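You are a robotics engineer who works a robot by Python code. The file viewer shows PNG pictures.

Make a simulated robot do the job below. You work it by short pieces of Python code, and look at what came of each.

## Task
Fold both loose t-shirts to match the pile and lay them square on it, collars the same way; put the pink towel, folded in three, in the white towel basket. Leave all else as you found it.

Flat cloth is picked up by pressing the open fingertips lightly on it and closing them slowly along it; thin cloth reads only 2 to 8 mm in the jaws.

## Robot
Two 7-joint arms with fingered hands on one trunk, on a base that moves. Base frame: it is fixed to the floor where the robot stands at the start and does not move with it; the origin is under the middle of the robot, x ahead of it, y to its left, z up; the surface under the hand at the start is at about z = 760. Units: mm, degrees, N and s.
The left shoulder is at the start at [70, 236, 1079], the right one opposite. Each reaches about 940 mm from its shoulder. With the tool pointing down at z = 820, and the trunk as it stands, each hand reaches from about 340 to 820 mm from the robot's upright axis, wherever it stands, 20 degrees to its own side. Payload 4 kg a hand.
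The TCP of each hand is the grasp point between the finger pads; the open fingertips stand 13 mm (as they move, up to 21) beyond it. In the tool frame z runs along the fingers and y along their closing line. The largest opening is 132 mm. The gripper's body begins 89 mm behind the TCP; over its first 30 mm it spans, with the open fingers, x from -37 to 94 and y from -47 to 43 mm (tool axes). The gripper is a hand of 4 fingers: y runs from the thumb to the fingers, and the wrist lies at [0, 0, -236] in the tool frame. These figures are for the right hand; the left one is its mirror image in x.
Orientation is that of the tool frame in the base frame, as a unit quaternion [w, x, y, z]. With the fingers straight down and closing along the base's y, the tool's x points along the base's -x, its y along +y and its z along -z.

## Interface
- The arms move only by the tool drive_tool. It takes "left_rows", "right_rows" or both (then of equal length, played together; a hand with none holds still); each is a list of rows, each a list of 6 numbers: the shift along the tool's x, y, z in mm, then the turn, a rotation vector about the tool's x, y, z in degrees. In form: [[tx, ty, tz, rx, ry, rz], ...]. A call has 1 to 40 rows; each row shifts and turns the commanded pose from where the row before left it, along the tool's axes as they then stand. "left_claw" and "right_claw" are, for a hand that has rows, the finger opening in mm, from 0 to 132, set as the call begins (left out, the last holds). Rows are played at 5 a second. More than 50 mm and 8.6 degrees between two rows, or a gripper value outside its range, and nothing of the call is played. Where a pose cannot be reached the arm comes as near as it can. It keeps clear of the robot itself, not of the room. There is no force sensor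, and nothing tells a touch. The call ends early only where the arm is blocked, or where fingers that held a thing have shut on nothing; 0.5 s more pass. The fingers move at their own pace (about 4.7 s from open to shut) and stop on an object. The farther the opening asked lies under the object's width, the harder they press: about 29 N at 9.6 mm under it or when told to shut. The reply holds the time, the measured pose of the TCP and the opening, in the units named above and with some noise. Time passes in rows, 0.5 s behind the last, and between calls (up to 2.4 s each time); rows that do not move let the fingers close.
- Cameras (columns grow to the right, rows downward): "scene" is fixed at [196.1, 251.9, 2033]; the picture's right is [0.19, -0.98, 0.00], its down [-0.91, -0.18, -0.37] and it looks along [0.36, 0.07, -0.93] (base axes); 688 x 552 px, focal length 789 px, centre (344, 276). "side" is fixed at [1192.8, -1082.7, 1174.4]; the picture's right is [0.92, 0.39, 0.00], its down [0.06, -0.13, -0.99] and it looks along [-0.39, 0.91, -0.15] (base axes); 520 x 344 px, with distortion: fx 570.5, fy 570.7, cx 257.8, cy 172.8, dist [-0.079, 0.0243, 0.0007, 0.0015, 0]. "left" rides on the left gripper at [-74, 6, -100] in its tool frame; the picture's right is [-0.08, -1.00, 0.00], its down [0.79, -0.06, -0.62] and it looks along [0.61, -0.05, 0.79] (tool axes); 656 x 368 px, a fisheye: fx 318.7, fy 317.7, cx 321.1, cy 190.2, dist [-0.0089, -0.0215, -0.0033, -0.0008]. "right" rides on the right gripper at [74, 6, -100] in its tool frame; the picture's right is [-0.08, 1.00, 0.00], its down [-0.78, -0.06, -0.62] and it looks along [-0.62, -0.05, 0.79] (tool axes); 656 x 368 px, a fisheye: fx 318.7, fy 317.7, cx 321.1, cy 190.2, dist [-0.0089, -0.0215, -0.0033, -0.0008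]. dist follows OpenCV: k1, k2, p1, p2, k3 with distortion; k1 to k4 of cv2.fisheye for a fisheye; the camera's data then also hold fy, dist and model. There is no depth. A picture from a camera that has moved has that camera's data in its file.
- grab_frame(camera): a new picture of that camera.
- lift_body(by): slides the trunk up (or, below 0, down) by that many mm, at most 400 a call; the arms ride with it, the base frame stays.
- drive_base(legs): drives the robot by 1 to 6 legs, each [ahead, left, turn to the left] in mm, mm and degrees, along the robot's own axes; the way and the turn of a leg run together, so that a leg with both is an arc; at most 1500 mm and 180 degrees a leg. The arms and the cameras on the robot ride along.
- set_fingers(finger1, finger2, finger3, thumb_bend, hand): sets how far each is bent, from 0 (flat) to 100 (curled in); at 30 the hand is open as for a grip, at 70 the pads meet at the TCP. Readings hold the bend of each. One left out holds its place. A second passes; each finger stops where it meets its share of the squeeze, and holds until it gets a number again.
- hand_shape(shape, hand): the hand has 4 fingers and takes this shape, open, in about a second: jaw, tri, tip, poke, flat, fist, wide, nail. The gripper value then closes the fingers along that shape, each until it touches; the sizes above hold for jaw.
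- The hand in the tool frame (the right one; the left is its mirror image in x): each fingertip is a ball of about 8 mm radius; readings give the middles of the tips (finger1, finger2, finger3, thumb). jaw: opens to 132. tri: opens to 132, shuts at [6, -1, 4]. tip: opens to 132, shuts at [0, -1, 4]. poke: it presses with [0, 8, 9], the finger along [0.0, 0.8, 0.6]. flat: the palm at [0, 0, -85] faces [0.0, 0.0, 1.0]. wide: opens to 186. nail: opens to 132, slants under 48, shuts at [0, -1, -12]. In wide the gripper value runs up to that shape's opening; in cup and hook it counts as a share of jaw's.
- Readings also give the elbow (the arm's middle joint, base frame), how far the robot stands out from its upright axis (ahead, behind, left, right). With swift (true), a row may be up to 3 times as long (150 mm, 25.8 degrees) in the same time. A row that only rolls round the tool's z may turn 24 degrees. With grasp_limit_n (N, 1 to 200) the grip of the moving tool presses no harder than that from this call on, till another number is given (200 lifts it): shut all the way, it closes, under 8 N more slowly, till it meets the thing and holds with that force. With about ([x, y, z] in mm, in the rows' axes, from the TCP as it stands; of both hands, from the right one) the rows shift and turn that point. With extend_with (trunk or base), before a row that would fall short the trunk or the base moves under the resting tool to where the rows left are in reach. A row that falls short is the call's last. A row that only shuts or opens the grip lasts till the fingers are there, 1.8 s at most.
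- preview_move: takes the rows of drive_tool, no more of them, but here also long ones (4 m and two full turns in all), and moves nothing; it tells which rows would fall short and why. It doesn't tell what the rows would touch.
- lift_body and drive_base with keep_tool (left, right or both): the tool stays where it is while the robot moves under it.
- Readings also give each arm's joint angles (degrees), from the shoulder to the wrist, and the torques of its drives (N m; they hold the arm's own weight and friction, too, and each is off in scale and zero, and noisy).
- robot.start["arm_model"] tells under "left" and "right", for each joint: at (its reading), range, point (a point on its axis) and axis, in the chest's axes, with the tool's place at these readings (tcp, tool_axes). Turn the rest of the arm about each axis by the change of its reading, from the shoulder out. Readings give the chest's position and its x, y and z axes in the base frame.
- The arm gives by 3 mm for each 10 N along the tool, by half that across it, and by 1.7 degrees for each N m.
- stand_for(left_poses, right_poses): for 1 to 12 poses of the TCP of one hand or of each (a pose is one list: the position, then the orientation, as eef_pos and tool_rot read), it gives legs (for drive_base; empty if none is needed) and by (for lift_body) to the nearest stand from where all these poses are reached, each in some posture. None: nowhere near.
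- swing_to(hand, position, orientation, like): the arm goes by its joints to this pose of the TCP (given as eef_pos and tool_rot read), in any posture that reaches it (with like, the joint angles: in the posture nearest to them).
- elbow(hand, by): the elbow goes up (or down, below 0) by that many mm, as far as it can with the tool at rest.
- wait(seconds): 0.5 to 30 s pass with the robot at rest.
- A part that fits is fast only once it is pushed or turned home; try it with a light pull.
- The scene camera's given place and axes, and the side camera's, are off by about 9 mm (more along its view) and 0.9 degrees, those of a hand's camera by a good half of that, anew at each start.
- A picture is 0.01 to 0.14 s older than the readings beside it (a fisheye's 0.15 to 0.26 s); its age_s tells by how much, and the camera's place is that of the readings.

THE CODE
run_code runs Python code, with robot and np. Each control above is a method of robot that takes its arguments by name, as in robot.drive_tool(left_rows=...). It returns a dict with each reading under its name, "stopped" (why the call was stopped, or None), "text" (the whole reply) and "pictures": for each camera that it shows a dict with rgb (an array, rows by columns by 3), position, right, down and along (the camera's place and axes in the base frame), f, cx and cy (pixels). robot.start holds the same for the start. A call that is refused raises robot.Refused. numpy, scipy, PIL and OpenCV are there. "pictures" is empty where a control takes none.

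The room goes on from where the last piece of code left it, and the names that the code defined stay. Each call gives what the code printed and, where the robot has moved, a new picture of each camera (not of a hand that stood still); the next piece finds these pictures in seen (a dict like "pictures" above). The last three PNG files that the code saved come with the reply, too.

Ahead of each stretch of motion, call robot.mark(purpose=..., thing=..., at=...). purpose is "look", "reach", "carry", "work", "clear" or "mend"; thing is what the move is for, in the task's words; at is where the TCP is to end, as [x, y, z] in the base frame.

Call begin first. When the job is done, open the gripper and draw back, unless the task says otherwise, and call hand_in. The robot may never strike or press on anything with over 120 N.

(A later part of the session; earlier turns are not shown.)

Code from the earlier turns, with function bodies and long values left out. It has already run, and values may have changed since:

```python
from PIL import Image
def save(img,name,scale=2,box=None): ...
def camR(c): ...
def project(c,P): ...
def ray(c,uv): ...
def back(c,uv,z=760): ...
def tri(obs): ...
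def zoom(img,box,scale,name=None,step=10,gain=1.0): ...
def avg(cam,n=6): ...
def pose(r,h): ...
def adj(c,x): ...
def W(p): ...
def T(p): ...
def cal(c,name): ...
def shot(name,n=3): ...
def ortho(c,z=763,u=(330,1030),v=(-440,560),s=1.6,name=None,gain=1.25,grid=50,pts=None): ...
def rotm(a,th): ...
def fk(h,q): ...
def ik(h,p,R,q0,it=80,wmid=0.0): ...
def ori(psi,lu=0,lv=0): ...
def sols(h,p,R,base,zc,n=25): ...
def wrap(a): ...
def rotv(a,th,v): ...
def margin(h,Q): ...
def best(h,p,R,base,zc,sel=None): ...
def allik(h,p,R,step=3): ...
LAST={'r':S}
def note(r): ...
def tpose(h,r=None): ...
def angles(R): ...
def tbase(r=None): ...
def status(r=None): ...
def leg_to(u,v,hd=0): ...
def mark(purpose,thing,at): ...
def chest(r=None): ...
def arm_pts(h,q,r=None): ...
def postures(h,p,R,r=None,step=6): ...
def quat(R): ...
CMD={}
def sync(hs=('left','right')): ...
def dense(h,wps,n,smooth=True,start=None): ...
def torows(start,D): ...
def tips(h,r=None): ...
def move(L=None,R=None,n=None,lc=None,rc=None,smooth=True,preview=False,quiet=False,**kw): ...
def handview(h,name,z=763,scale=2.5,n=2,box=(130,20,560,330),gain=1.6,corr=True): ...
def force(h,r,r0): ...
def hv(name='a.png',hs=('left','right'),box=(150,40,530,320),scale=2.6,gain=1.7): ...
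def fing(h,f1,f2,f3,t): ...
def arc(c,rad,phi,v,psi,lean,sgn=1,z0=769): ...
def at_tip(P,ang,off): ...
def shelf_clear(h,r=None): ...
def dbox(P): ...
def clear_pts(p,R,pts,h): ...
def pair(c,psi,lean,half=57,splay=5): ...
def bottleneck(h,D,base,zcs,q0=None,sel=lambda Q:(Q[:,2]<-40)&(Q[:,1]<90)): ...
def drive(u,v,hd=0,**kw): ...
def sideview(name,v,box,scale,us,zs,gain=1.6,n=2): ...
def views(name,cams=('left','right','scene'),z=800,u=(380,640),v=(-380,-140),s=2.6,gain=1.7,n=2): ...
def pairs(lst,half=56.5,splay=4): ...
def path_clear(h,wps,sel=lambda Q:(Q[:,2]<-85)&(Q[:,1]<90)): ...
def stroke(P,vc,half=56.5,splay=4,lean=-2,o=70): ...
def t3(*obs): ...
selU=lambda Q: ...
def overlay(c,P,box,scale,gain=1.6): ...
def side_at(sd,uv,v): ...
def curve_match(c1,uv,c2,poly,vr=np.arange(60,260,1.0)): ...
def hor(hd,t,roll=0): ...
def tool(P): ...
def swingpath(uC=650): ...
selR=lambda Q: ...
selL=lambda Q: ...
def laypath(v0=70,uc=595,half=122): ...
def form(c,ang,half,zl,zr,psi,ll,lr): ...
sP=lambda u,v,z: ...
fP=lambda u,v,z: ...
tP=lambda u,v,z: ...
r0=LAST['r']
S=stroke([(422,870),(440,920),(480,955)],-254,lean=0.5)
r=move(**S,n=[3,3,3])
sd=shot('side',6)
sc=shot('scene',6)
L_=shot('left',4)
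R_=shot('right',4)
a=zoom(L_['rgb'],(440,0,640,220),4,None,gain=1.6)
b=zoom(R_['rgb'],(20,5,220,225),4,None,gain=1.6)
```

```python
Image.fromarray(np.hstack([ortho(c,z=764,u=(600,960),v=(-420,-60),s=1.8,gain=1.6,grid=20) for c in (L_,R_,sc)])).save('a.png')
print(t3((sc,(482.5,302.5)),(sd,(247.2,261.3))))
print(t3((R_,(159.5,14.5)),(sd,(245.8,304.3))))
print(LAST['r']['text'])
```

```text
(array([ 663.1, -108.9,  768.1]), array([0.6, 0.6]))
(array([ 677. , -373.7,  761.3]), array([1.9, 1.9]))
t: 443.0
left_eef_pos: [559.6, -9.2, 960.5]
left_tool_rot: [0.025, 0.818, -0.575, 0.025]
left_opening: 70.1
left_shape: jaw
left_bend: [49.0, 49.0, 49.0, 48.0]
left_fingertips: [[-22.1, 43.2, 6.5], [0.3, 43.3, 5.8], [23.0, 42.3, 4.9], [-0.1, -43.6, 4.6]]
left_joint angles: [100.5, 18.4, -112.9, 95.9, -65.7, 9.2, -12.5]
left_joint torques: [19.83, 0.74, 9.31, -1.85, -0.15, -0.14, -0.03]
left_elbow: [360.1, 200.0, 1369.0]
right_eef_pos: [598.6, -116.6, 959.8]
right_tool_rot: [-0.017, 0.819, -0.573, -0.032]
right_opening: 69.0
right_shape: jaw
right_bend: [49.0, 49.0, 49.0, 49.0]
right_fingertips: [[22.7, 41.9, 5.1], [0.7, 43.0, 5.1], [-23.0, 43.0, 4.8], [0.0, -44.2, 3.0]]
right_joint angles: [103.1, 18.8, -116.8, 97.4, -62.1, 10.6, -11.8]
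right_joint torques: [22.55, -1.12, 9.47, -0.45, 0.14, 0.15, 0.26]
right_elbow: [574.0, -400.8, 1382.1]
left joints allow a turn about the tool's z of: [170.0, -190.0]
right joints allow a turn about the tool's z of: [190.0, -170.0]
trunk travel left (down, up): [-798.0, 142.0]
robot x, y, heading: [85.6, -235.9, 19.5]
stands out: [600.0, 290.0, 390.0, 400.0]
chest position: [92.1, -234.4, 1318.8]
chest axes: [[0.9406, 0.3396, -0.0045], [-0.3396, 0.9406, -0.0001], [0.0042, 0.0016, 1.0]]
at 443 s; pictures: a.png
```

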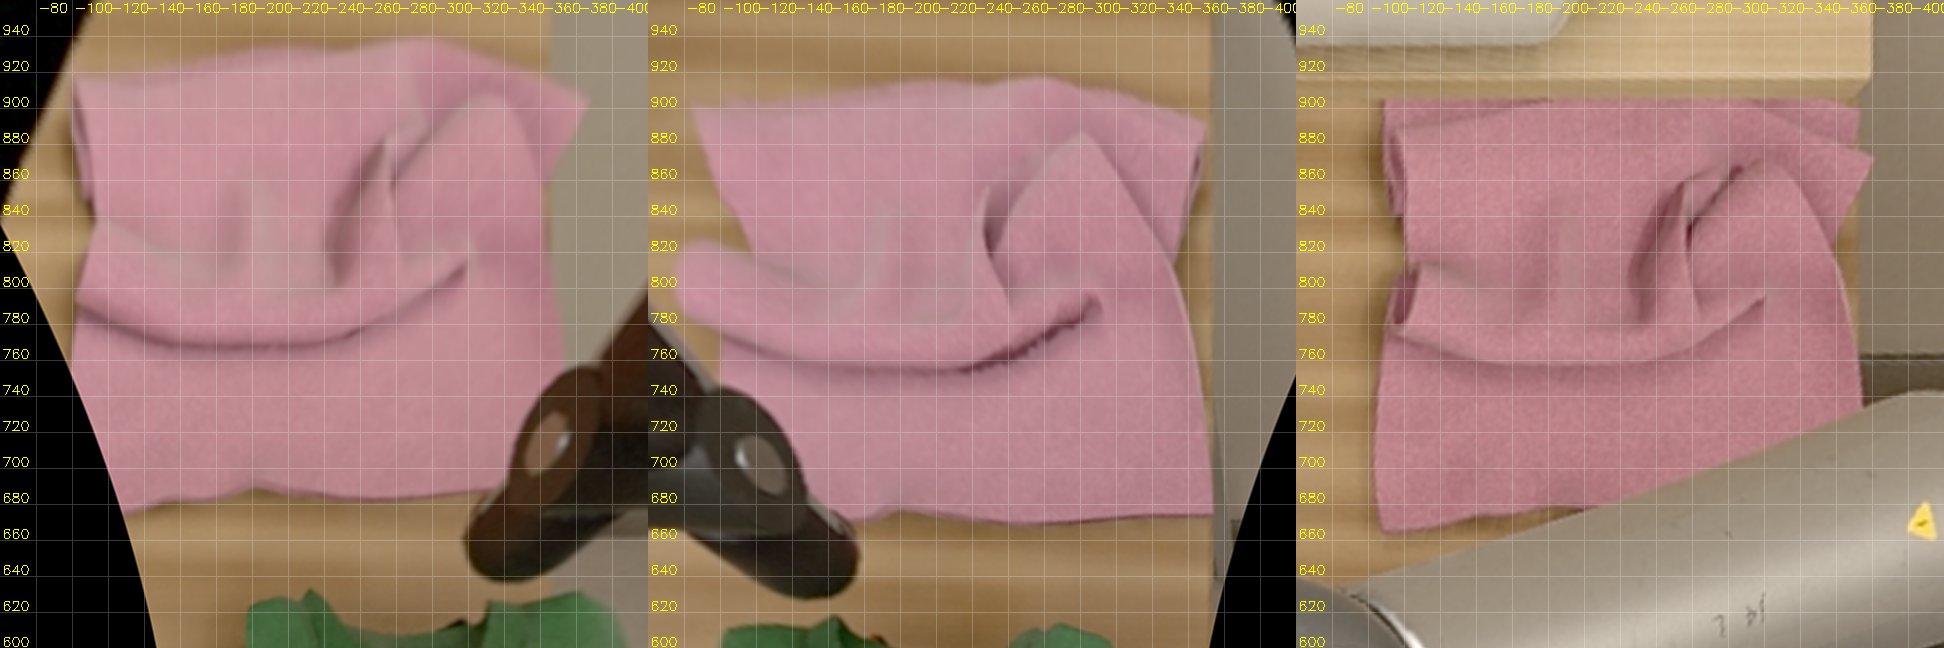

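```python
b=tbase(); print(b)
for zc in (1318,1280,1250,1220,1190):
    for h,p,lv in (('left',(703,-138,774),0),('right',(710,-342,774),0)):
        print(zc,h,best(h,p,ori(180,2.5,lv),b,zc,sel=lambda Q:(Q[:,2]<-60)&(Q[:,1]<90)))
print()
for zc in (1318,1250):
  for z,ln in ((1000,-10),(1150,-20),(1260,-25),(1260,-35),(1300,-35)):
    for h,v in (('left',-138),('right',-335)):
        print(zc,z,ln,h,best(h,(655,v,z),ori(180,ln,0),b,zc,sel=lambda Q:(Q[:,2]<-60)&(Q[:,1]<90)))
```

```text
[   0.2 -251.    -0.4]
1318 left None
1318 right None
1280 left None
1280 right None
1250 left None
1250 right None
1220 left None
1220 right None
1190 left None
1190 right None

1318 1000 -10 left (22, [106, 15, -122, 76, -62, 13, -27], [402, 47, 1398])
1318 1000 -10 right (23, [107, 9, -124, 74, -60, 15, -24], [402, -520, 1402])
1318 1150 -20 left (20, [127, 17, -127, 90, -59, 17, -18], [350, 61, 1509])
1318 1150 -20 right (22, [124, 14, -122, 86, -62, 16, -18], [358, -544, 1499])
1318 1260 -25 left (19, [137, 18, -123, 88, -65, 21, -21], [315, 63, 1552])
1318 1260 -25 right (22, [137, 12, -124, 85, -62, 24, -18], [313, -536, 1558])
1318 1260 -35 left (21, [137, 22, -120, 98, -63, 7, -15], [308, 90, 1549])
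1318 1260 -35 right (23, [137, 17, -121, 96, -61, 9, -12], [308, -562, 1557])
1318 1300 -35 left (22, [144, 20, -125, 96, -60, 15, -15], [283, 74, 1578])
1318 1300 -35 right (21, [144, 14, -126, 93, -58, 17, -12], [283, -547, 1584])
1250 1000 -10 left (20, [116, 14, -127, 79, -60, 22, -24], [385, 40, 1386])
1250 1000 -10 right (21, [114, 9, -124, 75, -63, 22, -24], [389, -520, 1377])
1250 1150 -20 left (21, [134, 16, -126, 86, -62, 25, -21], [329, 53, 1471])
1250 1150 -20 right (20, [134, 10, -127, 83, -60, 27, -18], [328, -526, 1476])
1250 1260 -25 left (19, [144, 13, -128, 81, -64, 33, -24], [286, 37, 1518])
1250 1260 -25 right (18, [144, 8, -129, 78, -61, 35, -21], [284, -512, 1520])
1250 1260 -35 left (21, [144, 19, -123, 92, -63, 17, -18], [280, 73, 1513])
1250 1260 -35 right (23, [145, 14, -124, 90, -61, 19, -15], [278, -546, 1520])
1250 1300 -35 left (19, [147, 17, -124, 87, -65, 22, -21], [267, 61, 1527])
1250 1300 -35 right (22, [148, 12, -125, 85, -62, 25, -18], [265, -535, 1532])
at 443 s; pictures: none, as the robot has not moved
```

```python
print([ (j['range']) for j in robot.start['arm_model']['left']['joints']] if 'joints' in robot.start['arm_model']['left'] else robot.start['arm_model']['left'])
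print(robot.start['chest position'])
for bu in (0,20,40):
 for zc in (1318,1250,1190,1130,1080):
    out=[]
    for h,p in (('left',(703,-138,774)),('right',(710,-342,774))):
        for ln in (2.5,-5):
            out.append(best(h,p,ori(180,ln,0),np.array([bu,-251,0]),zc,sel=lambda Q:(Q[:,2]<-60)&(Q[:,1]<90)))
    print(bu,zc,out)
```

```text
{'at': [5.72, 135.09, -12.46, 121.85, -59.57, 34.24, -145.56], 'range': [[-66.0, 170.0], [-23.0, 147.0], [-147.0, 147.0], [2.0, 144.0], [-84.0, 84.0], [-115.0, 115.0], [-172.0, 172.0]], 'point': [[67.1, 160.1, 0.8], [67.1, 233.4, 0.9], [59.5, 306.8, 74.5], [72.9, 482.9, 244.5], [332.9, 436.4, 145.9], [358.0, 473.7, 81.6], [358.3, 474.3, 26.6]], 'axis': [[0.0, -1.0, -0.002], [0.9948, -0.0002, 0.1023], [0.0725, -0.7045, -0.706], [-0.1441, 0.693, -0.7064], [-0.4592, -0.6792, -0.5726], [-0.8288, 0.5596, 0.0009], [-0.006, -0.0105, 0.9999]], 'slides': [False, False, False, False, False, False, False], 'tcp': [359.4, 476.2, -154.7], 'tool_axes': [[-1.0, -0.0072, -0.006], [-0.0073, 0.9999, 0.0105], [0.006, 0.0105, -0.9999]]}
[3.0, 2.0, 1078.5]
0 1318 [None, None, None, None]
0 1250 [None, (16, [80, -7, -131, 21, -58, 29, -48], [400, -79, 1170]), None, None]
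0 1190 [None, (22, [89, 0, -125, 37, -62, 23, -45], [414, -42, 1167]), None, (16, [87, -7, -131, 28, -62, 30, -45], [408, -422, 1154])]
0 1130 [None, (20, [97, 2, -126, 45, -64, 26, -42], [415, -27, 1153]), None, (18, [96, -3, -129, 38, -64, 30, -42], [413, -443, 1144])]
0 1080 [None, (18, [104, 3, -129, 49, -64, 31, -39], [410, -24, 1142]), None, (17, [101, -2, -129, 41, -67, 33, -42], [410, -448, 1127])]
20 1318 [None, (9, [73, -8, -138, 19, -49, 30, -42], [407, -84, 1197]), None, None]
20 1250 [None, (25, [83, 2, -122, 39, -59, 16, -45], [430, -32, 1192]), None, (18, [82, -5, -126, 30, -59, 22, -45], [425, -433, 1182])]
20 1190 [(9, [87, -8, -138, 24, -65, 42, -48], [426, -84, 1148]), (23, [92, 5, -124, 50, -60, 19, -39], [435, -12, 1184]), None, (21, [90, 0, -123, 42, -63, 20, -42], [434, -462, 1171])]
20 1130 [(14, [95, -4, -133, 33, -70, 40, -48], [432, -64, 1138]), (21, [100, 6, -126, 56, -62, 23, -36], [433, -3, 1170]), (4, [93, -10, -143, 26, -66, 50, -45], [426, -404, 1124]), (20, [99, 2, -127, 51, -62, 26, -36], [434, -472, 1164])]
20 1080 [(12, [101, -3, -133, 37, -72, 43, -48], [430, -59, 1123]), (19, [105, 7, -125, 58, -65, 26, -36], [428, 1, 1152]), (6, [98, -10, -141, 28, -71, 52, -48], [425, -406, 1105]), (19, [104, 2, -127, 53, -65, 29, -36], [429, -476, 1146])]
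40 1318 [None, (23, [74, 0, -117, 31, -58, 10, -51], [437, -42, 1208]), None, (16, [74, -7, -129, 24, -54, 21, -45], [430, -421, 1204])]
40 1250 [(17, [80, -6, -130, 23, -65, 32, -51], [441, -79, 1173]), (24, [86, 6, -123, 51, -57, 13, -39], [453, -5, 1207]), (2, [81, -11, -145, 23, -55, 44, -39], [436, -403, 1172]), (24, [83, 2, -120, 43, -60, 13, -42], [451, -469, 1195])]
40 1190 [(17, [90, 0, -126, 40, -67, 29, -45], [454, -40, 1172]), (23, [93, 9, -122, 58, -61, 14, -36], [455, 11, 1191]), (16, [88, -7, -130, 29, -68, 34, -48], [448, -422, 1156]), (23, [92, 4, -123, 53, -61, 17, -36], [456, -487, 1187])]
40 1130 [(16, [99, 2, -131, 50, -65, 35, -39], [453, -27, 1167]), (22, [101, 10, -124, 64, -62, 19, -33], [451, 18, 1177]), (16, [97, -3, -131, 41, -68, 37, -42], [452, -445, 1152]), (21, [100, 6, -124, 59, -63, 21, -33], [453, -495, 1172])]
40 1080 [(16, [105, 3, -131, 52, -67, 38, -39], [448, -24, 1150]), (20, [108, 9, -127, 67, -61, 25, -30], [443, 16, 1169]), (14, [103, -2, -131, 44, -70, 40, -42], [449, -448, 1135]), (19, [107, 5, -128, 63, -62, 27, -30], [445, -495, 1163])]
at 443 s; pictures: none, as the robot has not moved
```

```python
a=zoom(L_['rgb'],(30,0,200,130),5,None,gain=2.6); b=zoom(R_['rgb'],(450,0,620,130),5,None,gain=2.6)
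Image.fromarray(np.hstack([a,b])).save('a.png')
Image.fromarray(np.hstack([ortho(c,z=150,u=(-100,500),v=(-650,100),s=1.2,gain=2.4,grid=50) for c in (L_,R_)])).save('b.png')
zoom(sc['rgb'],(440,420,688,552),5,'c.png',gain=2)
print(robot.start['stands out'])
```

```text
[520.0, 290.0, 570.0, 300.0]
at 443 s; pictures: a.png, b.png, c.png
```

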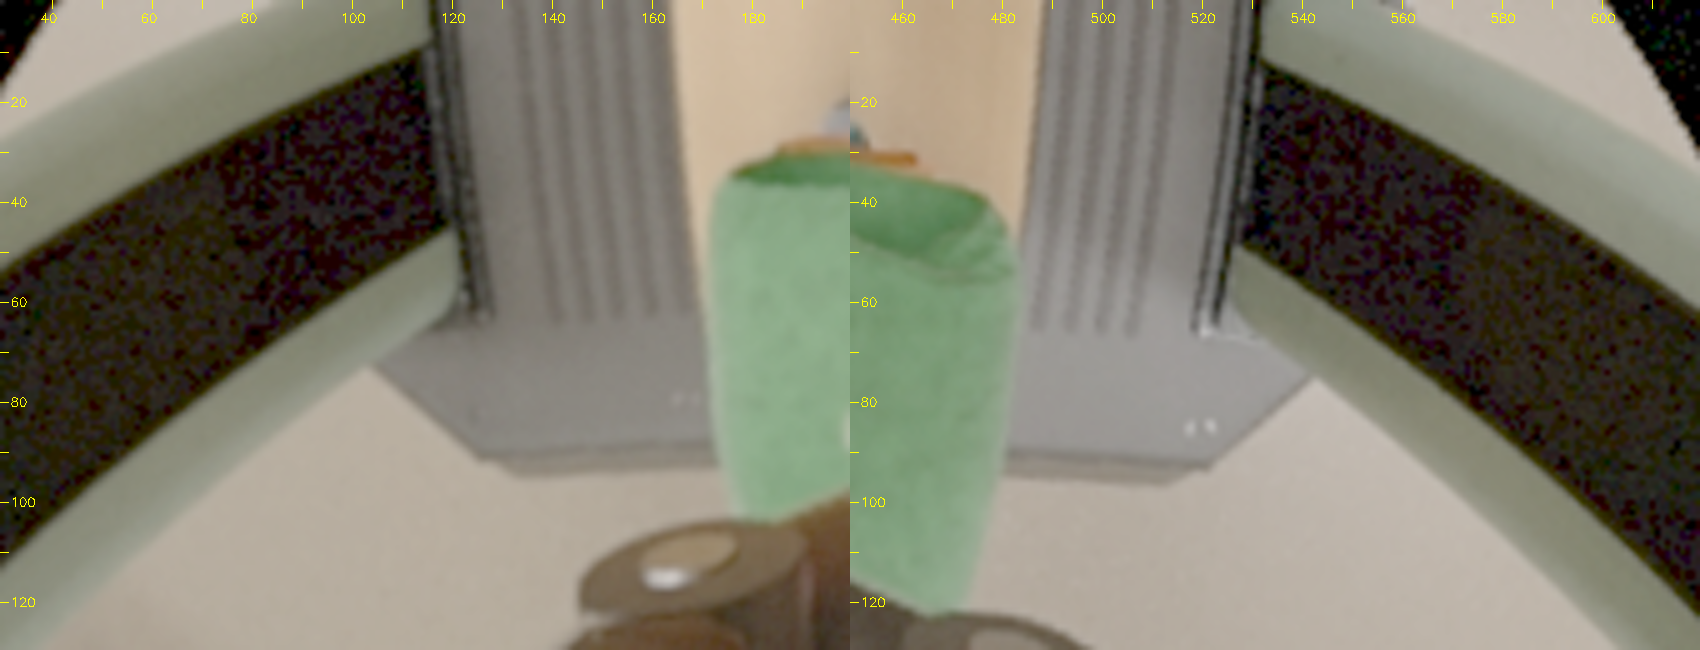

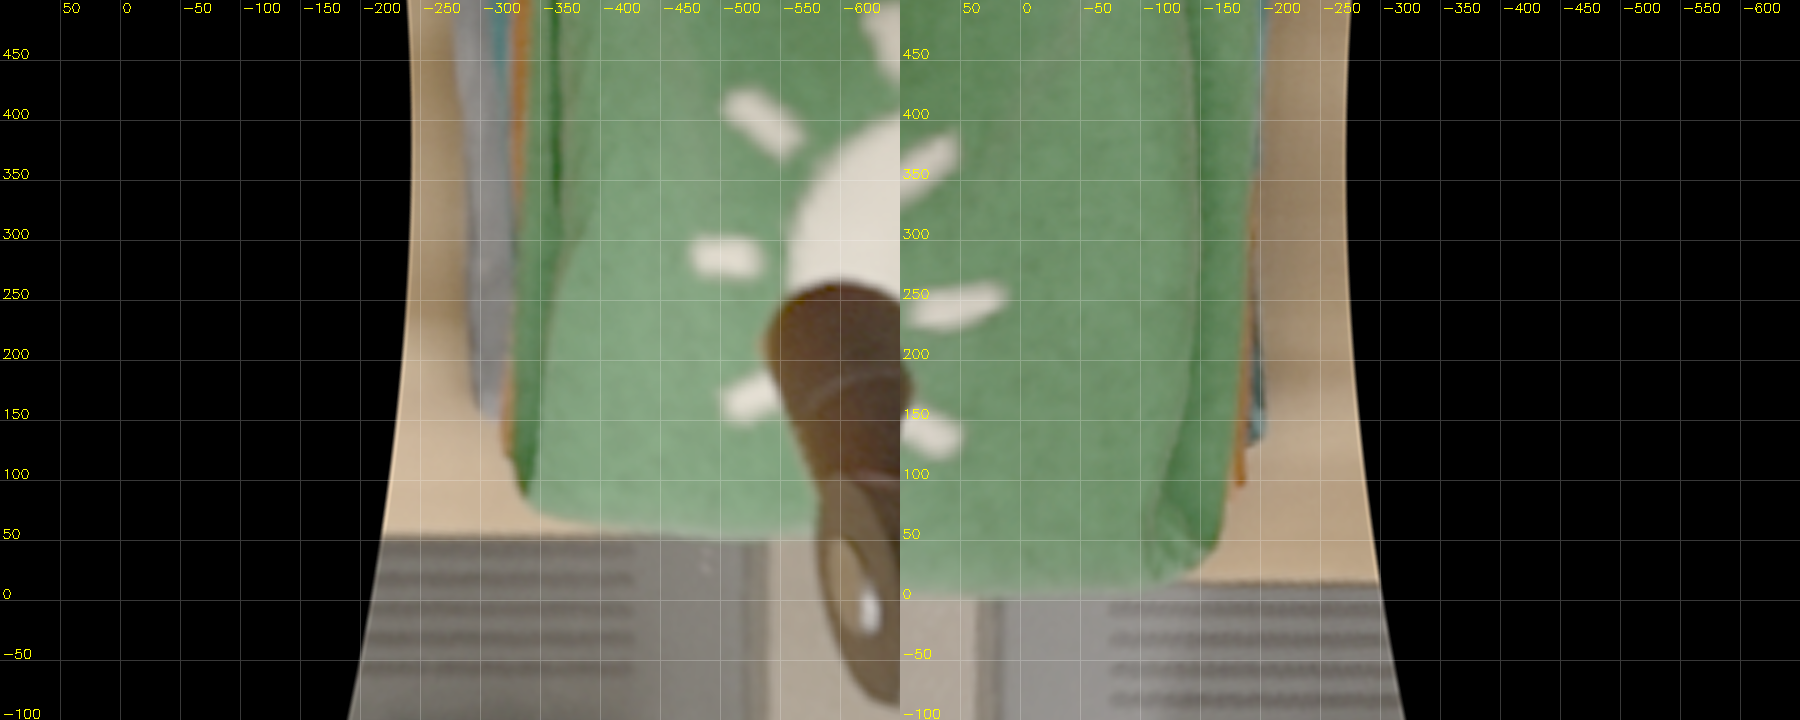

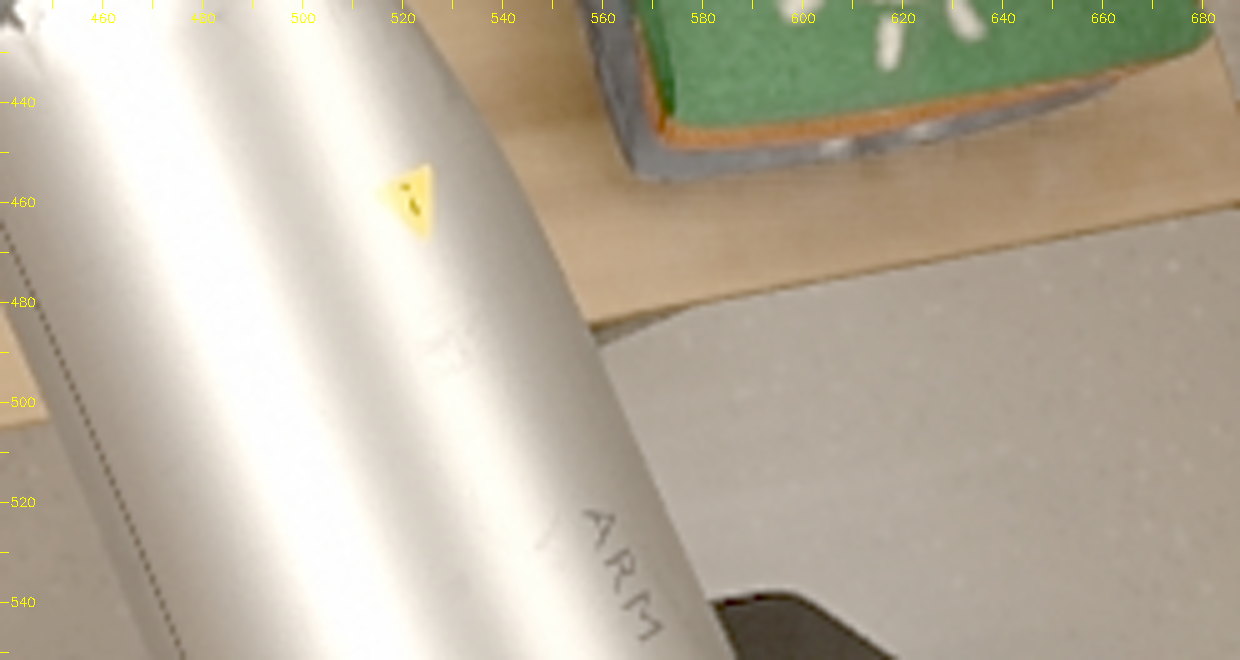

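```python
def atz(c,uv,z):
    d=T(ray(c,uv)[0]); o=T(c['position']); return o+d*(z-o[2])/d[2]
for z in (100,150,200,250,300): print(z,atz(sc,(597,538),z),atz(sc,(582,540),z),atz(L_,(125,91),z),atz(R_,(521.5,92),z), atz(sc,(560,489),z))
print(side_at(sd,(107,335),-360),side_at(sd,(125,335),-360))
```

```text
100 [ 265.7 -386.1  100. ] [ 267.3 -351.   100. ] [-185.3 -543.8  100. ] [-214.1   38.4  100. ] [ 386.1 -331.5  100. ]
150 [ 265.9 -371.5  150. ] [ 267.5 -337.4  150. ] [-148.4 -521.7  150. ] [-175.9   15.6  150. ] [ 383.2 -318.3  150. ]
200 [ 266.2 -356.9  200. ] [ 267.7 -323.7  200. ] [-111.6 -499.5  200. ] [-137.7   -7.3  200. ] [ 380.3 -305.2  200. ]
250 [ 266.4 -342.4  250. ] [ 267.9 -310.1  250. ] [ -74.8 -477.3  250. ] [-99.4 -30.2 250. ] [ 377.4 -292.1  250. ]
300 [ 266.6 -327.8  300. ] [ 268.1 -296.4  300. ] [ -37.9 -455.1  300. ] [-61.2 -53.  300. ] [ 374.5 -278.9  300. ]
[ 392.7 -360.   684.8] [ 430.4 -360.   685.9]
at 443 s; pictures: none, as the robot has not moved
```

```python
for bu in (55,65,75):
 for zc in (1318,1290):
    out=[]
    for h,p in (('left',(703,-138,773)),('right',(710,-342,773))):
        for ln in (2.5,):
            out.append(best(h,p,ori(180,ln,0),np.array([bu,-245,0]),zc,sel=lambda Q:(Q[:,2]<-60)&(Q[:,1]<90)))
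    print(bu,zc,out)
```

```text
55 1318 [(3, [74, -9, -144, 21, -51, 39, -39], [441, -84, 1199]), None]
55 1290 [(17, [77, -6, -130, 24, -61, 29, -48], [451, -72, 1192]), (6, [76, -10, -141, 20, -56, 39, -42], [444, -398, 1184])]
65 1318 [(16, [73, -7, -131, 22, -59, 29, -48], [453, -76, 1201]), (4, [74, -10, -143, 20, -52, 38, -39], [449, -400, 1199])]
65 1290 [(21, [78, -2, -123, 32, -63, 21, -48], [467, -48, 1201]), (16, [77, -7, -129, 24, -62, 28, -48], [459, -413, 1192])]
75 1318 [(21, [75, -2, -123, 30, -61, 20, -48], [471, -51, 1211]), (15, [74, -7, -132, 25, -58, 28, -45], [465, -414, 1206])]
75 1290 [(22, [80, 1, -125, 41, -60, 20, -42], [482, -29, 1214]), (20, [79, -3, -125, 34, -62, 22, -45], [477, -439, 1204])]
at 443 s; pictures: none, as the robot has not moved
```

```python
mark('reach','pink towel',(703,-138,800))
drive(64,-246,0)
r=note(robot.lift_body(by=-50)); sync()
for h in CMD: CMD[h][3]%=360
status()
Lw=[(650,-160,895,180,-10,2),(688,-142,835,180,-6,0),(703,-138,797,180,2.5,0)]
Rw=[(655,-328,895,180,-10,-2),(694,-340,835,180,-6,0),(710,-342,797,180,2.5,0)]
print(path_clear('left',dense('left',Lw,[4,4,4],True)))
move(L=Lw,R=Rw,n=[4,4,4],preview=True)
```

```text
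t 444.6 base [  64.  -245.7    0.6] chest z 1318.7
left [ 586.4 -189.1  960.2] [-179.7    0.7    4. ] open 70.1 q [ 100.5   18.5 -112.9   96.1  -65.8    9.1  -12.4] elbow [ 467.5   75.2 1368.9]
right [ 587.1 -303.1  960.2] [-179.4    0.5   -4.1] open 69.0 q [ 103.1   18.7 -116.7   97.6  -62.2   10.5  -11.6] elbow [ 468.9 -564.1 1382.1]
t 445.9 base [  63.8 -245.7    0.6] chest z 1268.3
left [ 586.  -188.7  911.5] [-179.7    0.5    4. ] open 70.1 q [ 100.6   18.5 -112.9   96.   -65.8    9.3  -12.6] elbow [ 467.5   75.4 1319.1]
right [ 586.3 -303.3  910.7] [-179.4    0.4   -4.1] open 69.0 q [ 103.2   18.8 -116.7   97.4  -62.2   10.6  -11.8] elbow [ 468.  -564.  1332.2]
[87.8, 82.3, 75.4, 66.2, 55.2, 43.7, 33.4, 19.3, 5.8, -7.4, -19.9, -34.5]
left rows 12 max step 20.5 4.2
right rows 12 max step 21.5 4.1
every row is in reach
at 446 s; pictures: scene, right, left, side
```

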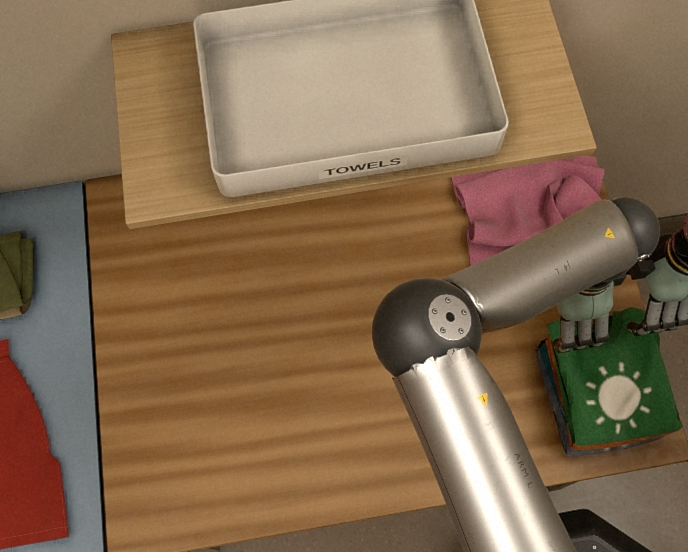

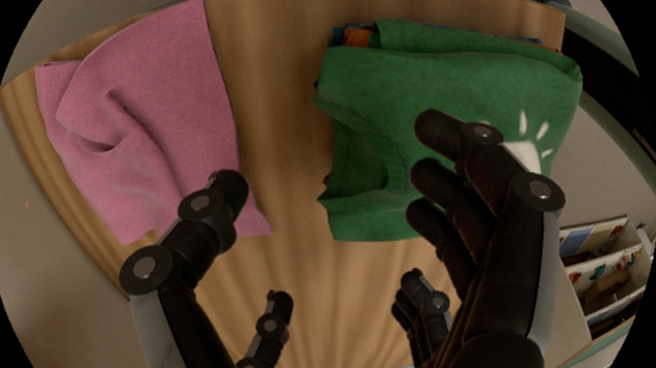

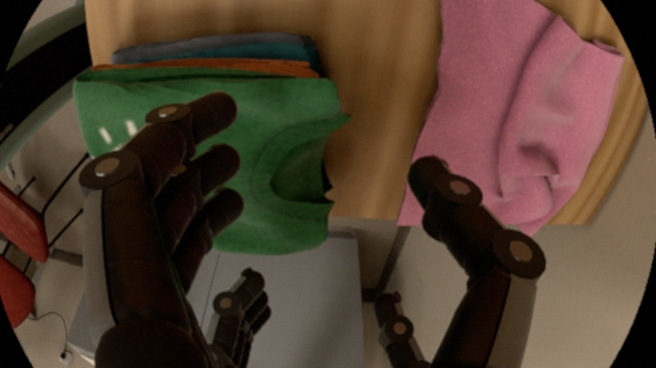

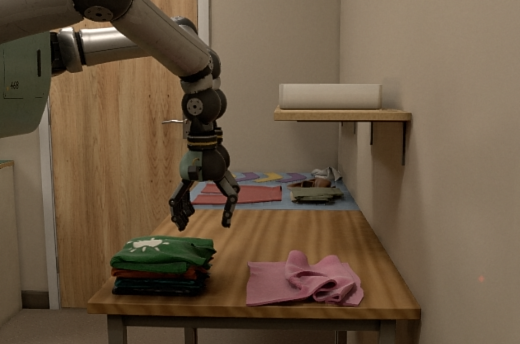

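```python
o=36; off=(0,8+o/2,5)
for u,ln in ((682,-14),(682,-10),(662,-5),(652,0),(645,2.5),(640,2.5),(635,2.5)):
    w=at_tip((u,-138,770),(180,ln,0),off); print(u,ln,np.round(w),path_clear('left',[w]))
for z in (800,830,860,900):
    print(z,[path_clear('left',[(u,-138,z,180,ln,0)]) for u,ln in ((665,2.5),(665,-5),(665,-12),(690,-12),(700,-14))])
print(path_clear('right',[(690,-342,773,180,2.5,0)],sel=lambda Q:(Q[:,2]<-85)&(Q[:,1]<90)))
```

```text
682 -14 [ 706. -138.  781.  180.  -14.    0.] [40.3]
682 -10 [ 707. -138.  779.  180.  -10.    0.] [22.4]
662 -5 [ 687. -138.  777.  180.   -5.    0.] [17.2]
652 0 [ 678. -138.  775.  180.    0.    0.] [7.7]
645 2.5 [ 671. -138.  774.  180.    2.    0.] [2.3]
640 2.5 [ 666. -138.  774.  180.    2.    0.] [7.9]
635 2.5 [ 661. -138.  774.  180.    2.    0.] [10.6]
800 [[3.8], [32.4], [62.1], [41.1], [41.8]]
830 [[8.7], [36.4], [64.4], [43.3], [38.5]]
860 [[6.6], [36.9], [65.7], [41.2], [39.7]]
900 [[4.9], [33.2], [57.5], [32.9], [30.1]]
[81.9]
at 446 s; pictures: none, as the robot has not moved
```

```python
mark('reach','pink towel',(706,-138,795))
Lw=[(645,-165,903,180,-9,2),(692,-142,850,180,-12,0),at_tip((684,-138,787),(180,-12,0),off)]
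Rw=[(650,-322,903,180,-9,-2),(698,-340,850,180,-12,0),at_tip((690,-342,787),(180,-12,0),off)]
print(path_clear('left',dense('left',Lw,[4,4,4],True)))
r=move(L=Lw,R=Rw,n=[4,4,4],lc=o,rc=o)
print(tips('left'),tips('right'))
Image.fromarray(np.hstack([ortho(shot('left',2),z=764,u=(630,790),v=(-220,-60),s=5,gain=1.6,grid=20),ortho(shot('right',2),z=764,u=(630,790),v=(-420,-260),s=5,gain=1.6,grid=20)])).save('a.png')
```

```text
[86.7, 80.9, 74.2, 66.5, 58.1, 51.0, 45.4, 41.2, 37.6, 30.1, 24.5, 25.5]
["left joints allow a turn about the tool's z of: [160.0, -360.0]", "right joints allow a turn about the tool's z of: [360.0, -160.0]"]
left at [ 708.1 -138.3  796.1] [-180.  -12.   -0.] err [-0.3 -0.3 -1.2] open 35.9 q [  90.   13. -124.   72.  -52.   -1.  -28.] tip z [778.3 777.6 777.7 789.6]
right at [ 715.3 -342.3  796.9] [-179.8  -11.9   -0.1] err [ 0.9 -0.3 -0.4] open 36.7 q [  91.   11. -127.   70.  -50.    1.  -26.] tip z [778.5 778.4 778.3 790.9]
[[ 683.8 -115.   786.3]
 [ 683.7 -138.3  785.6]
 [ 683.1 -161.4  785.7]
 [ 735.2 -138.3  797.6]] [[ 691.5 -364.7  786.5]
 [ 690.9 -342.9  786.4]
 [ 690.8 -319.5  786.3]
 [ 744.2 -342.4  798.9]]
at 449 s; pictures: scene, right, left, side, a.png
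```

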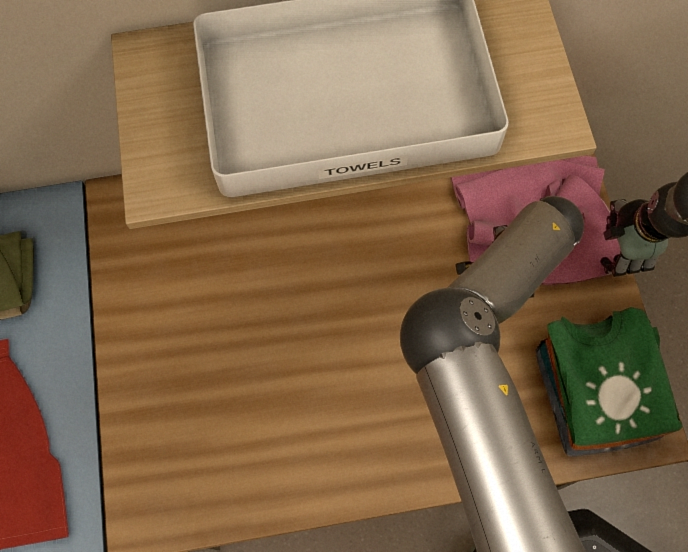

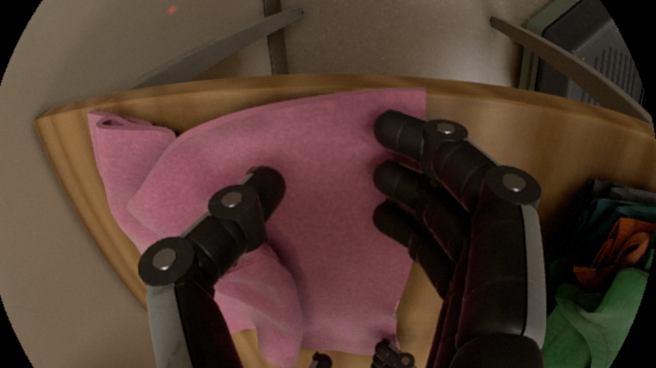

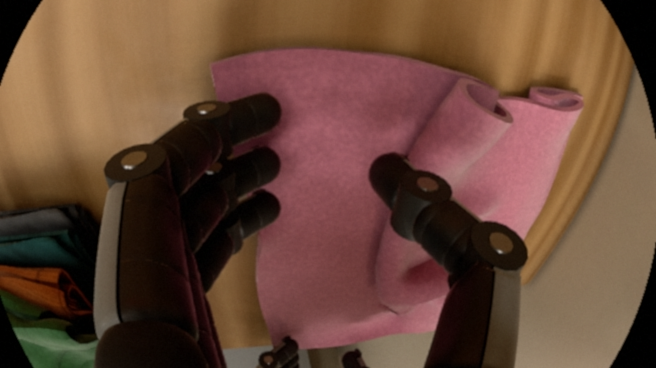

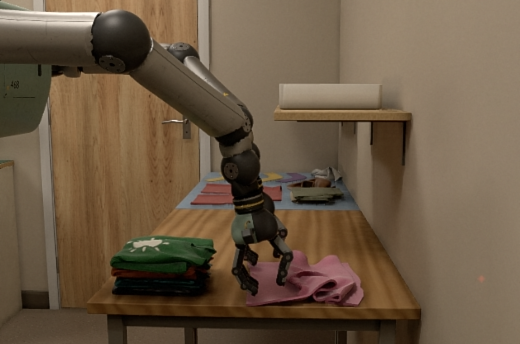

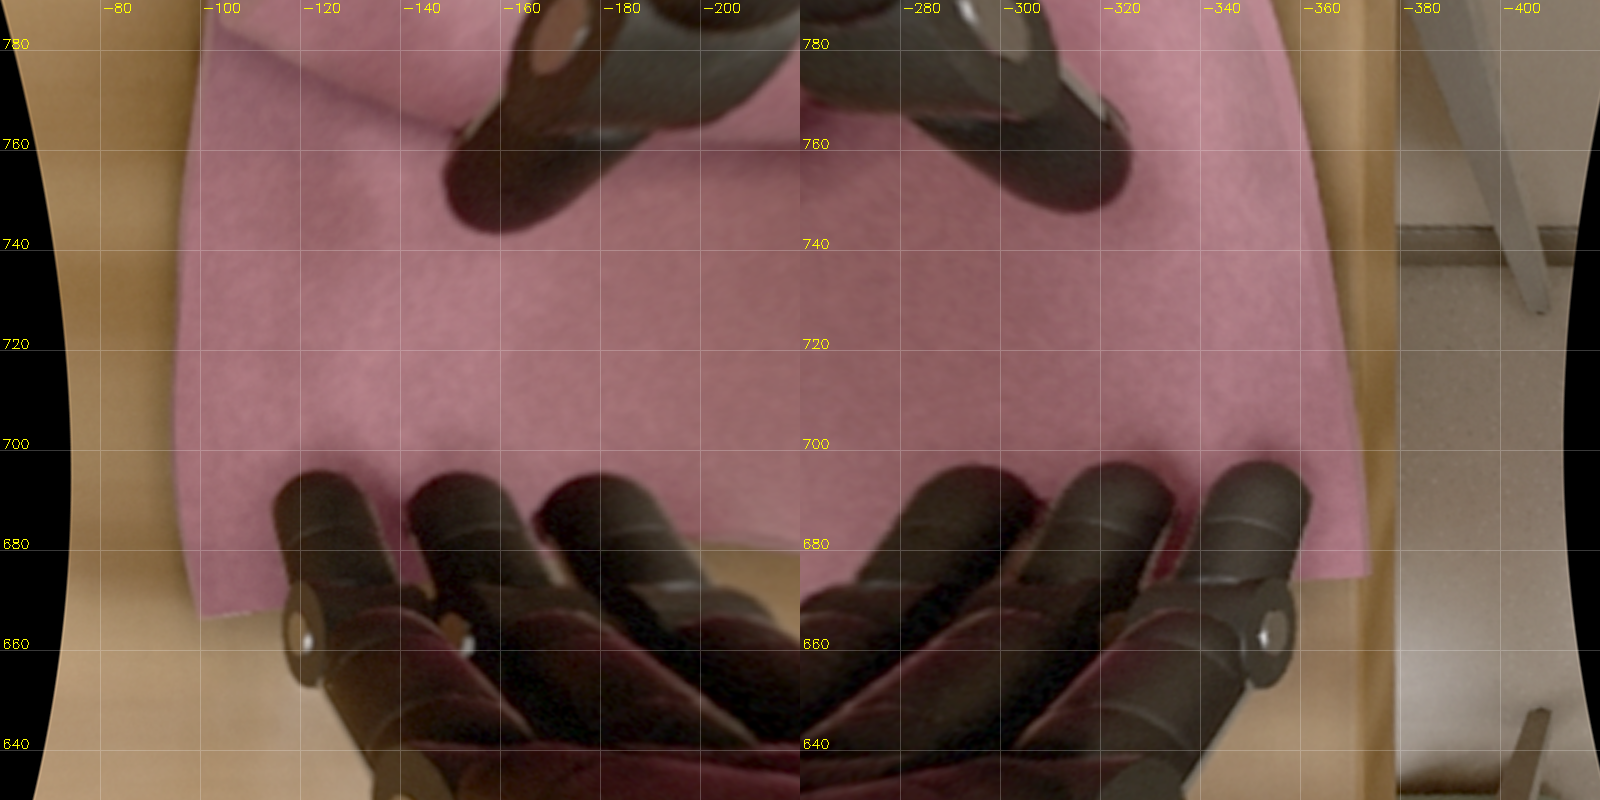

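```python
mark('reach','pink towel',(661,-131,775))
r0=LAST['r']
Lw=[at_tip((683,-131,771),(180,-12,0),off)]
Rw=[at_tip((686,-343,771),(180,-12,0),off)]
r=move(L=Lw,R=Rw,n=[4],quiet=True)
print(force('left',r,r0),force('right',r,r0),tips('left')[:,2],tips('right')[:,2])
mark('work','pink towel',(661,-131,775))
Lw=[at_tip((660,-131,771),(180,-8,0),off),at_tip((635,-131,771),(180,2.5,0),off)]
Rw=[at_tip((665,-343,771),(180,-8,0),off),at_tip((642,-343,771),(180,2.5,0),off)]
print(path_clear('left',dense('left',Lw,[4,5],True)))
r=move(L=Lw,R=Rw,n=[4,5])
print(force('left',r,r0),force('right',r,r0))
print(tips('left'),tips('right'))
Image.fromarray(np.hstack([ortho(shot('left',2),z=764,u=(600,760),v=(-220,-60),s=5,gain=1.6,grid=20),ortho(shot('right',2),z=764,u=(600,760),v=(-420,-260),s=5,gain=1.6,grid=20)])).save('a.png')
```

```text
["left joints allow a turn about the tool's z of: [150.0, -360.0]", "right joints allow a turn about the tool's z of: [360.0, -160.0]"]
[ 0.2 -0.4  4.7] [-0.1 -0.7  3.8] [771.9 773.3 771.5 783.4] [771.5 771.3 771.2 784. ]
[33.4, 33.8, 33.4, 32.3, 30.3, 27.2, 23.3, 15.0, 10.3]
["left joints allow a turn about the tool's z of: [150.0, -220.0]", "right joints allow a turn about the tool's z of: [230.0, -150.0]"]
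left at [ 663.7 -131.6  777.1] [-179.9    2.    -0.1] err [ 2.6 -0.6  2.2] open 37.4 q [  87.   10. -124.   64.  -58.   13.  -32.] tip z [764.9 763.9 765.9 766. ]
right at [ 669.6 -342.9  776.4] [180.    2.2  -0.1] err [1.4 0.1 1.5] open 37.4 q [  88.    7. -127.   62.  -56.   16.  -30.] tip z [764.1 764.1 764.  763.6]
[ 4.9 -0.4  6.8] [3.1 0.5 3.6]
[[ 635.3 -108.5  772.9]
 [ 635.8 -131.9  771.9]
 [ 636.7 -155.3  773.9]
 [ 692.  -131.1  774. ]] [[ 643.9 -365.2  772.1]
 [ 643.4 -343.4  772.1]
 [ 642.5 -320.2  772. ]
 [ 697.9 -342.4  771.6]]
at 453 s; pictures: scene, right, left, side, a.png
```

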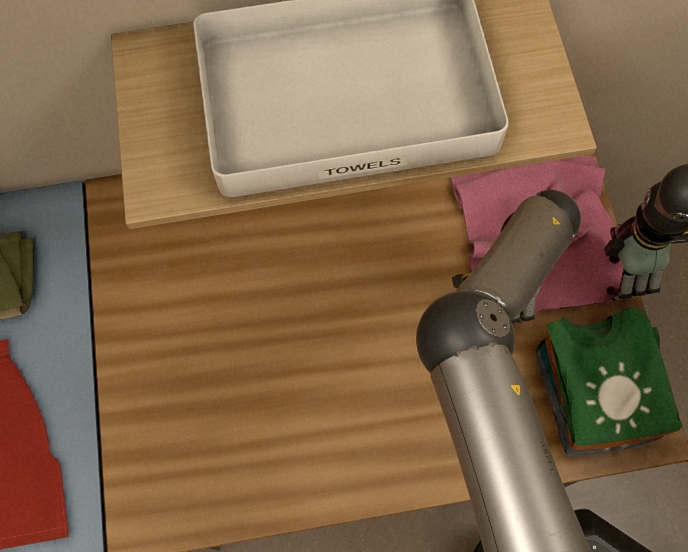

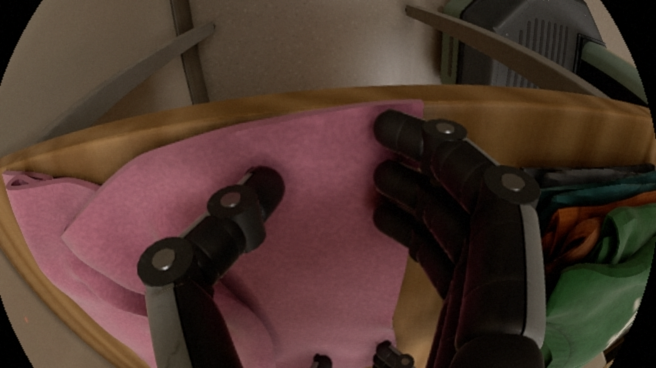

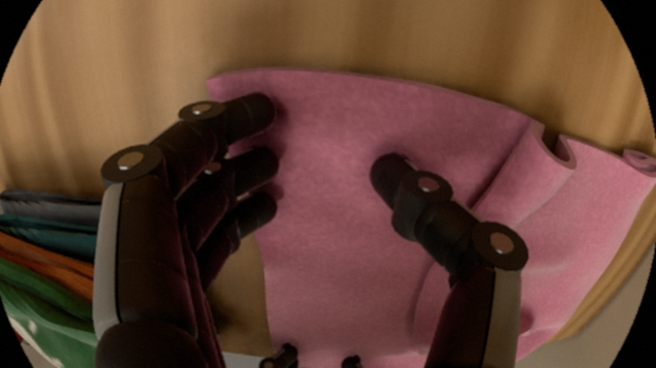

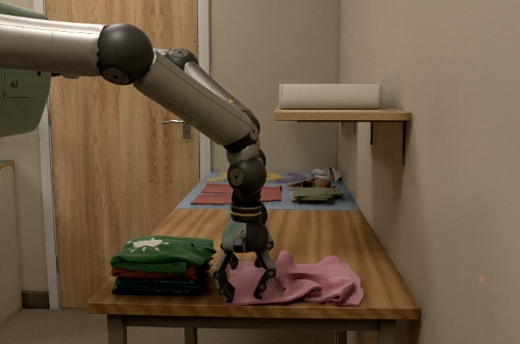

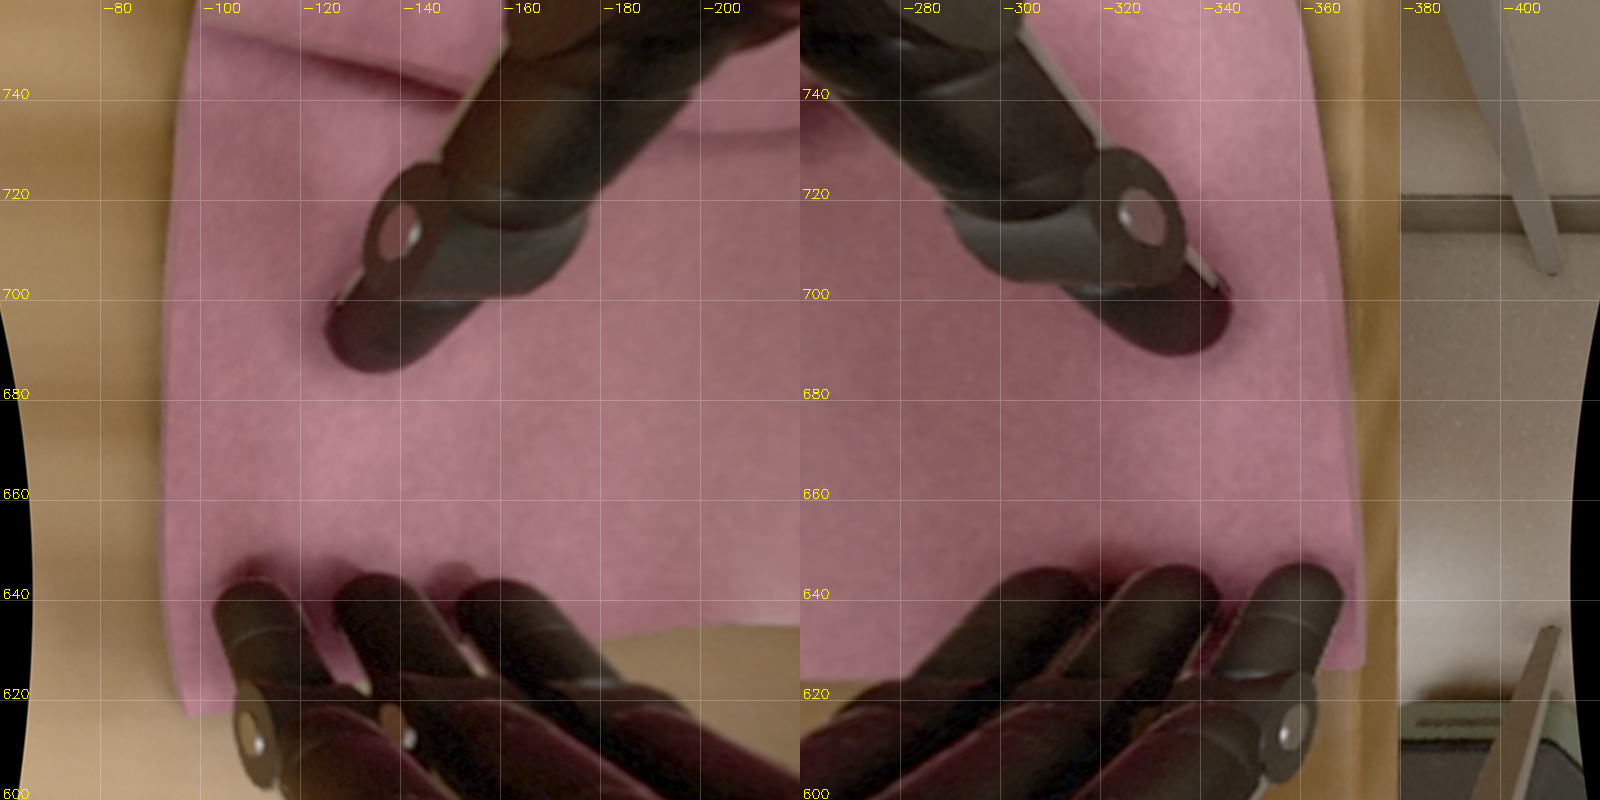

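```python
mark('reach','pink towel',(661,-131,774))
Lw=[(661,-131,773.8,180,3,0)]; Rw=[(668,-343,773.8,180,2.5,0)]
r=move(L=Lw,R=Rw,n=[3],lc=24,rc=24,quiet=True)
print(force('left',r,r0),force('right',r,r0))
fing('left',69,71,69,71); fing('right',69,71,69,71)
hv('a.png',('left','right'),(200,40,460,260),3.5,1.8)
```

```text
["left joints allow a turn about the tool's z of: [150.0, -230.0]", "right joints allow a turn about the tool's z of: [230.0, -150.0]"]
[ 0.4 -0.6  3.4] [ 0.8 -0.1  1.3]
left open 15.4 [69.0, 68.0, 68.0, 69.0] [[-23.3, 9.9, 4.2], [0.1, 12.3, 5.7], [23.4, 11.3, 5.3], [0.0, -10.3, 2.9]]
right open 17.1 [68.0, 68.0, 69.0, 69.0] [[23.4, 10.9, 6.1], [0.5, 11.1, 6.0], [-23.5, 10.1, 4.9], [-0.6, -11.0, 3.1]]
at 456 s; pictures: scene, right, left, side, a.png
```

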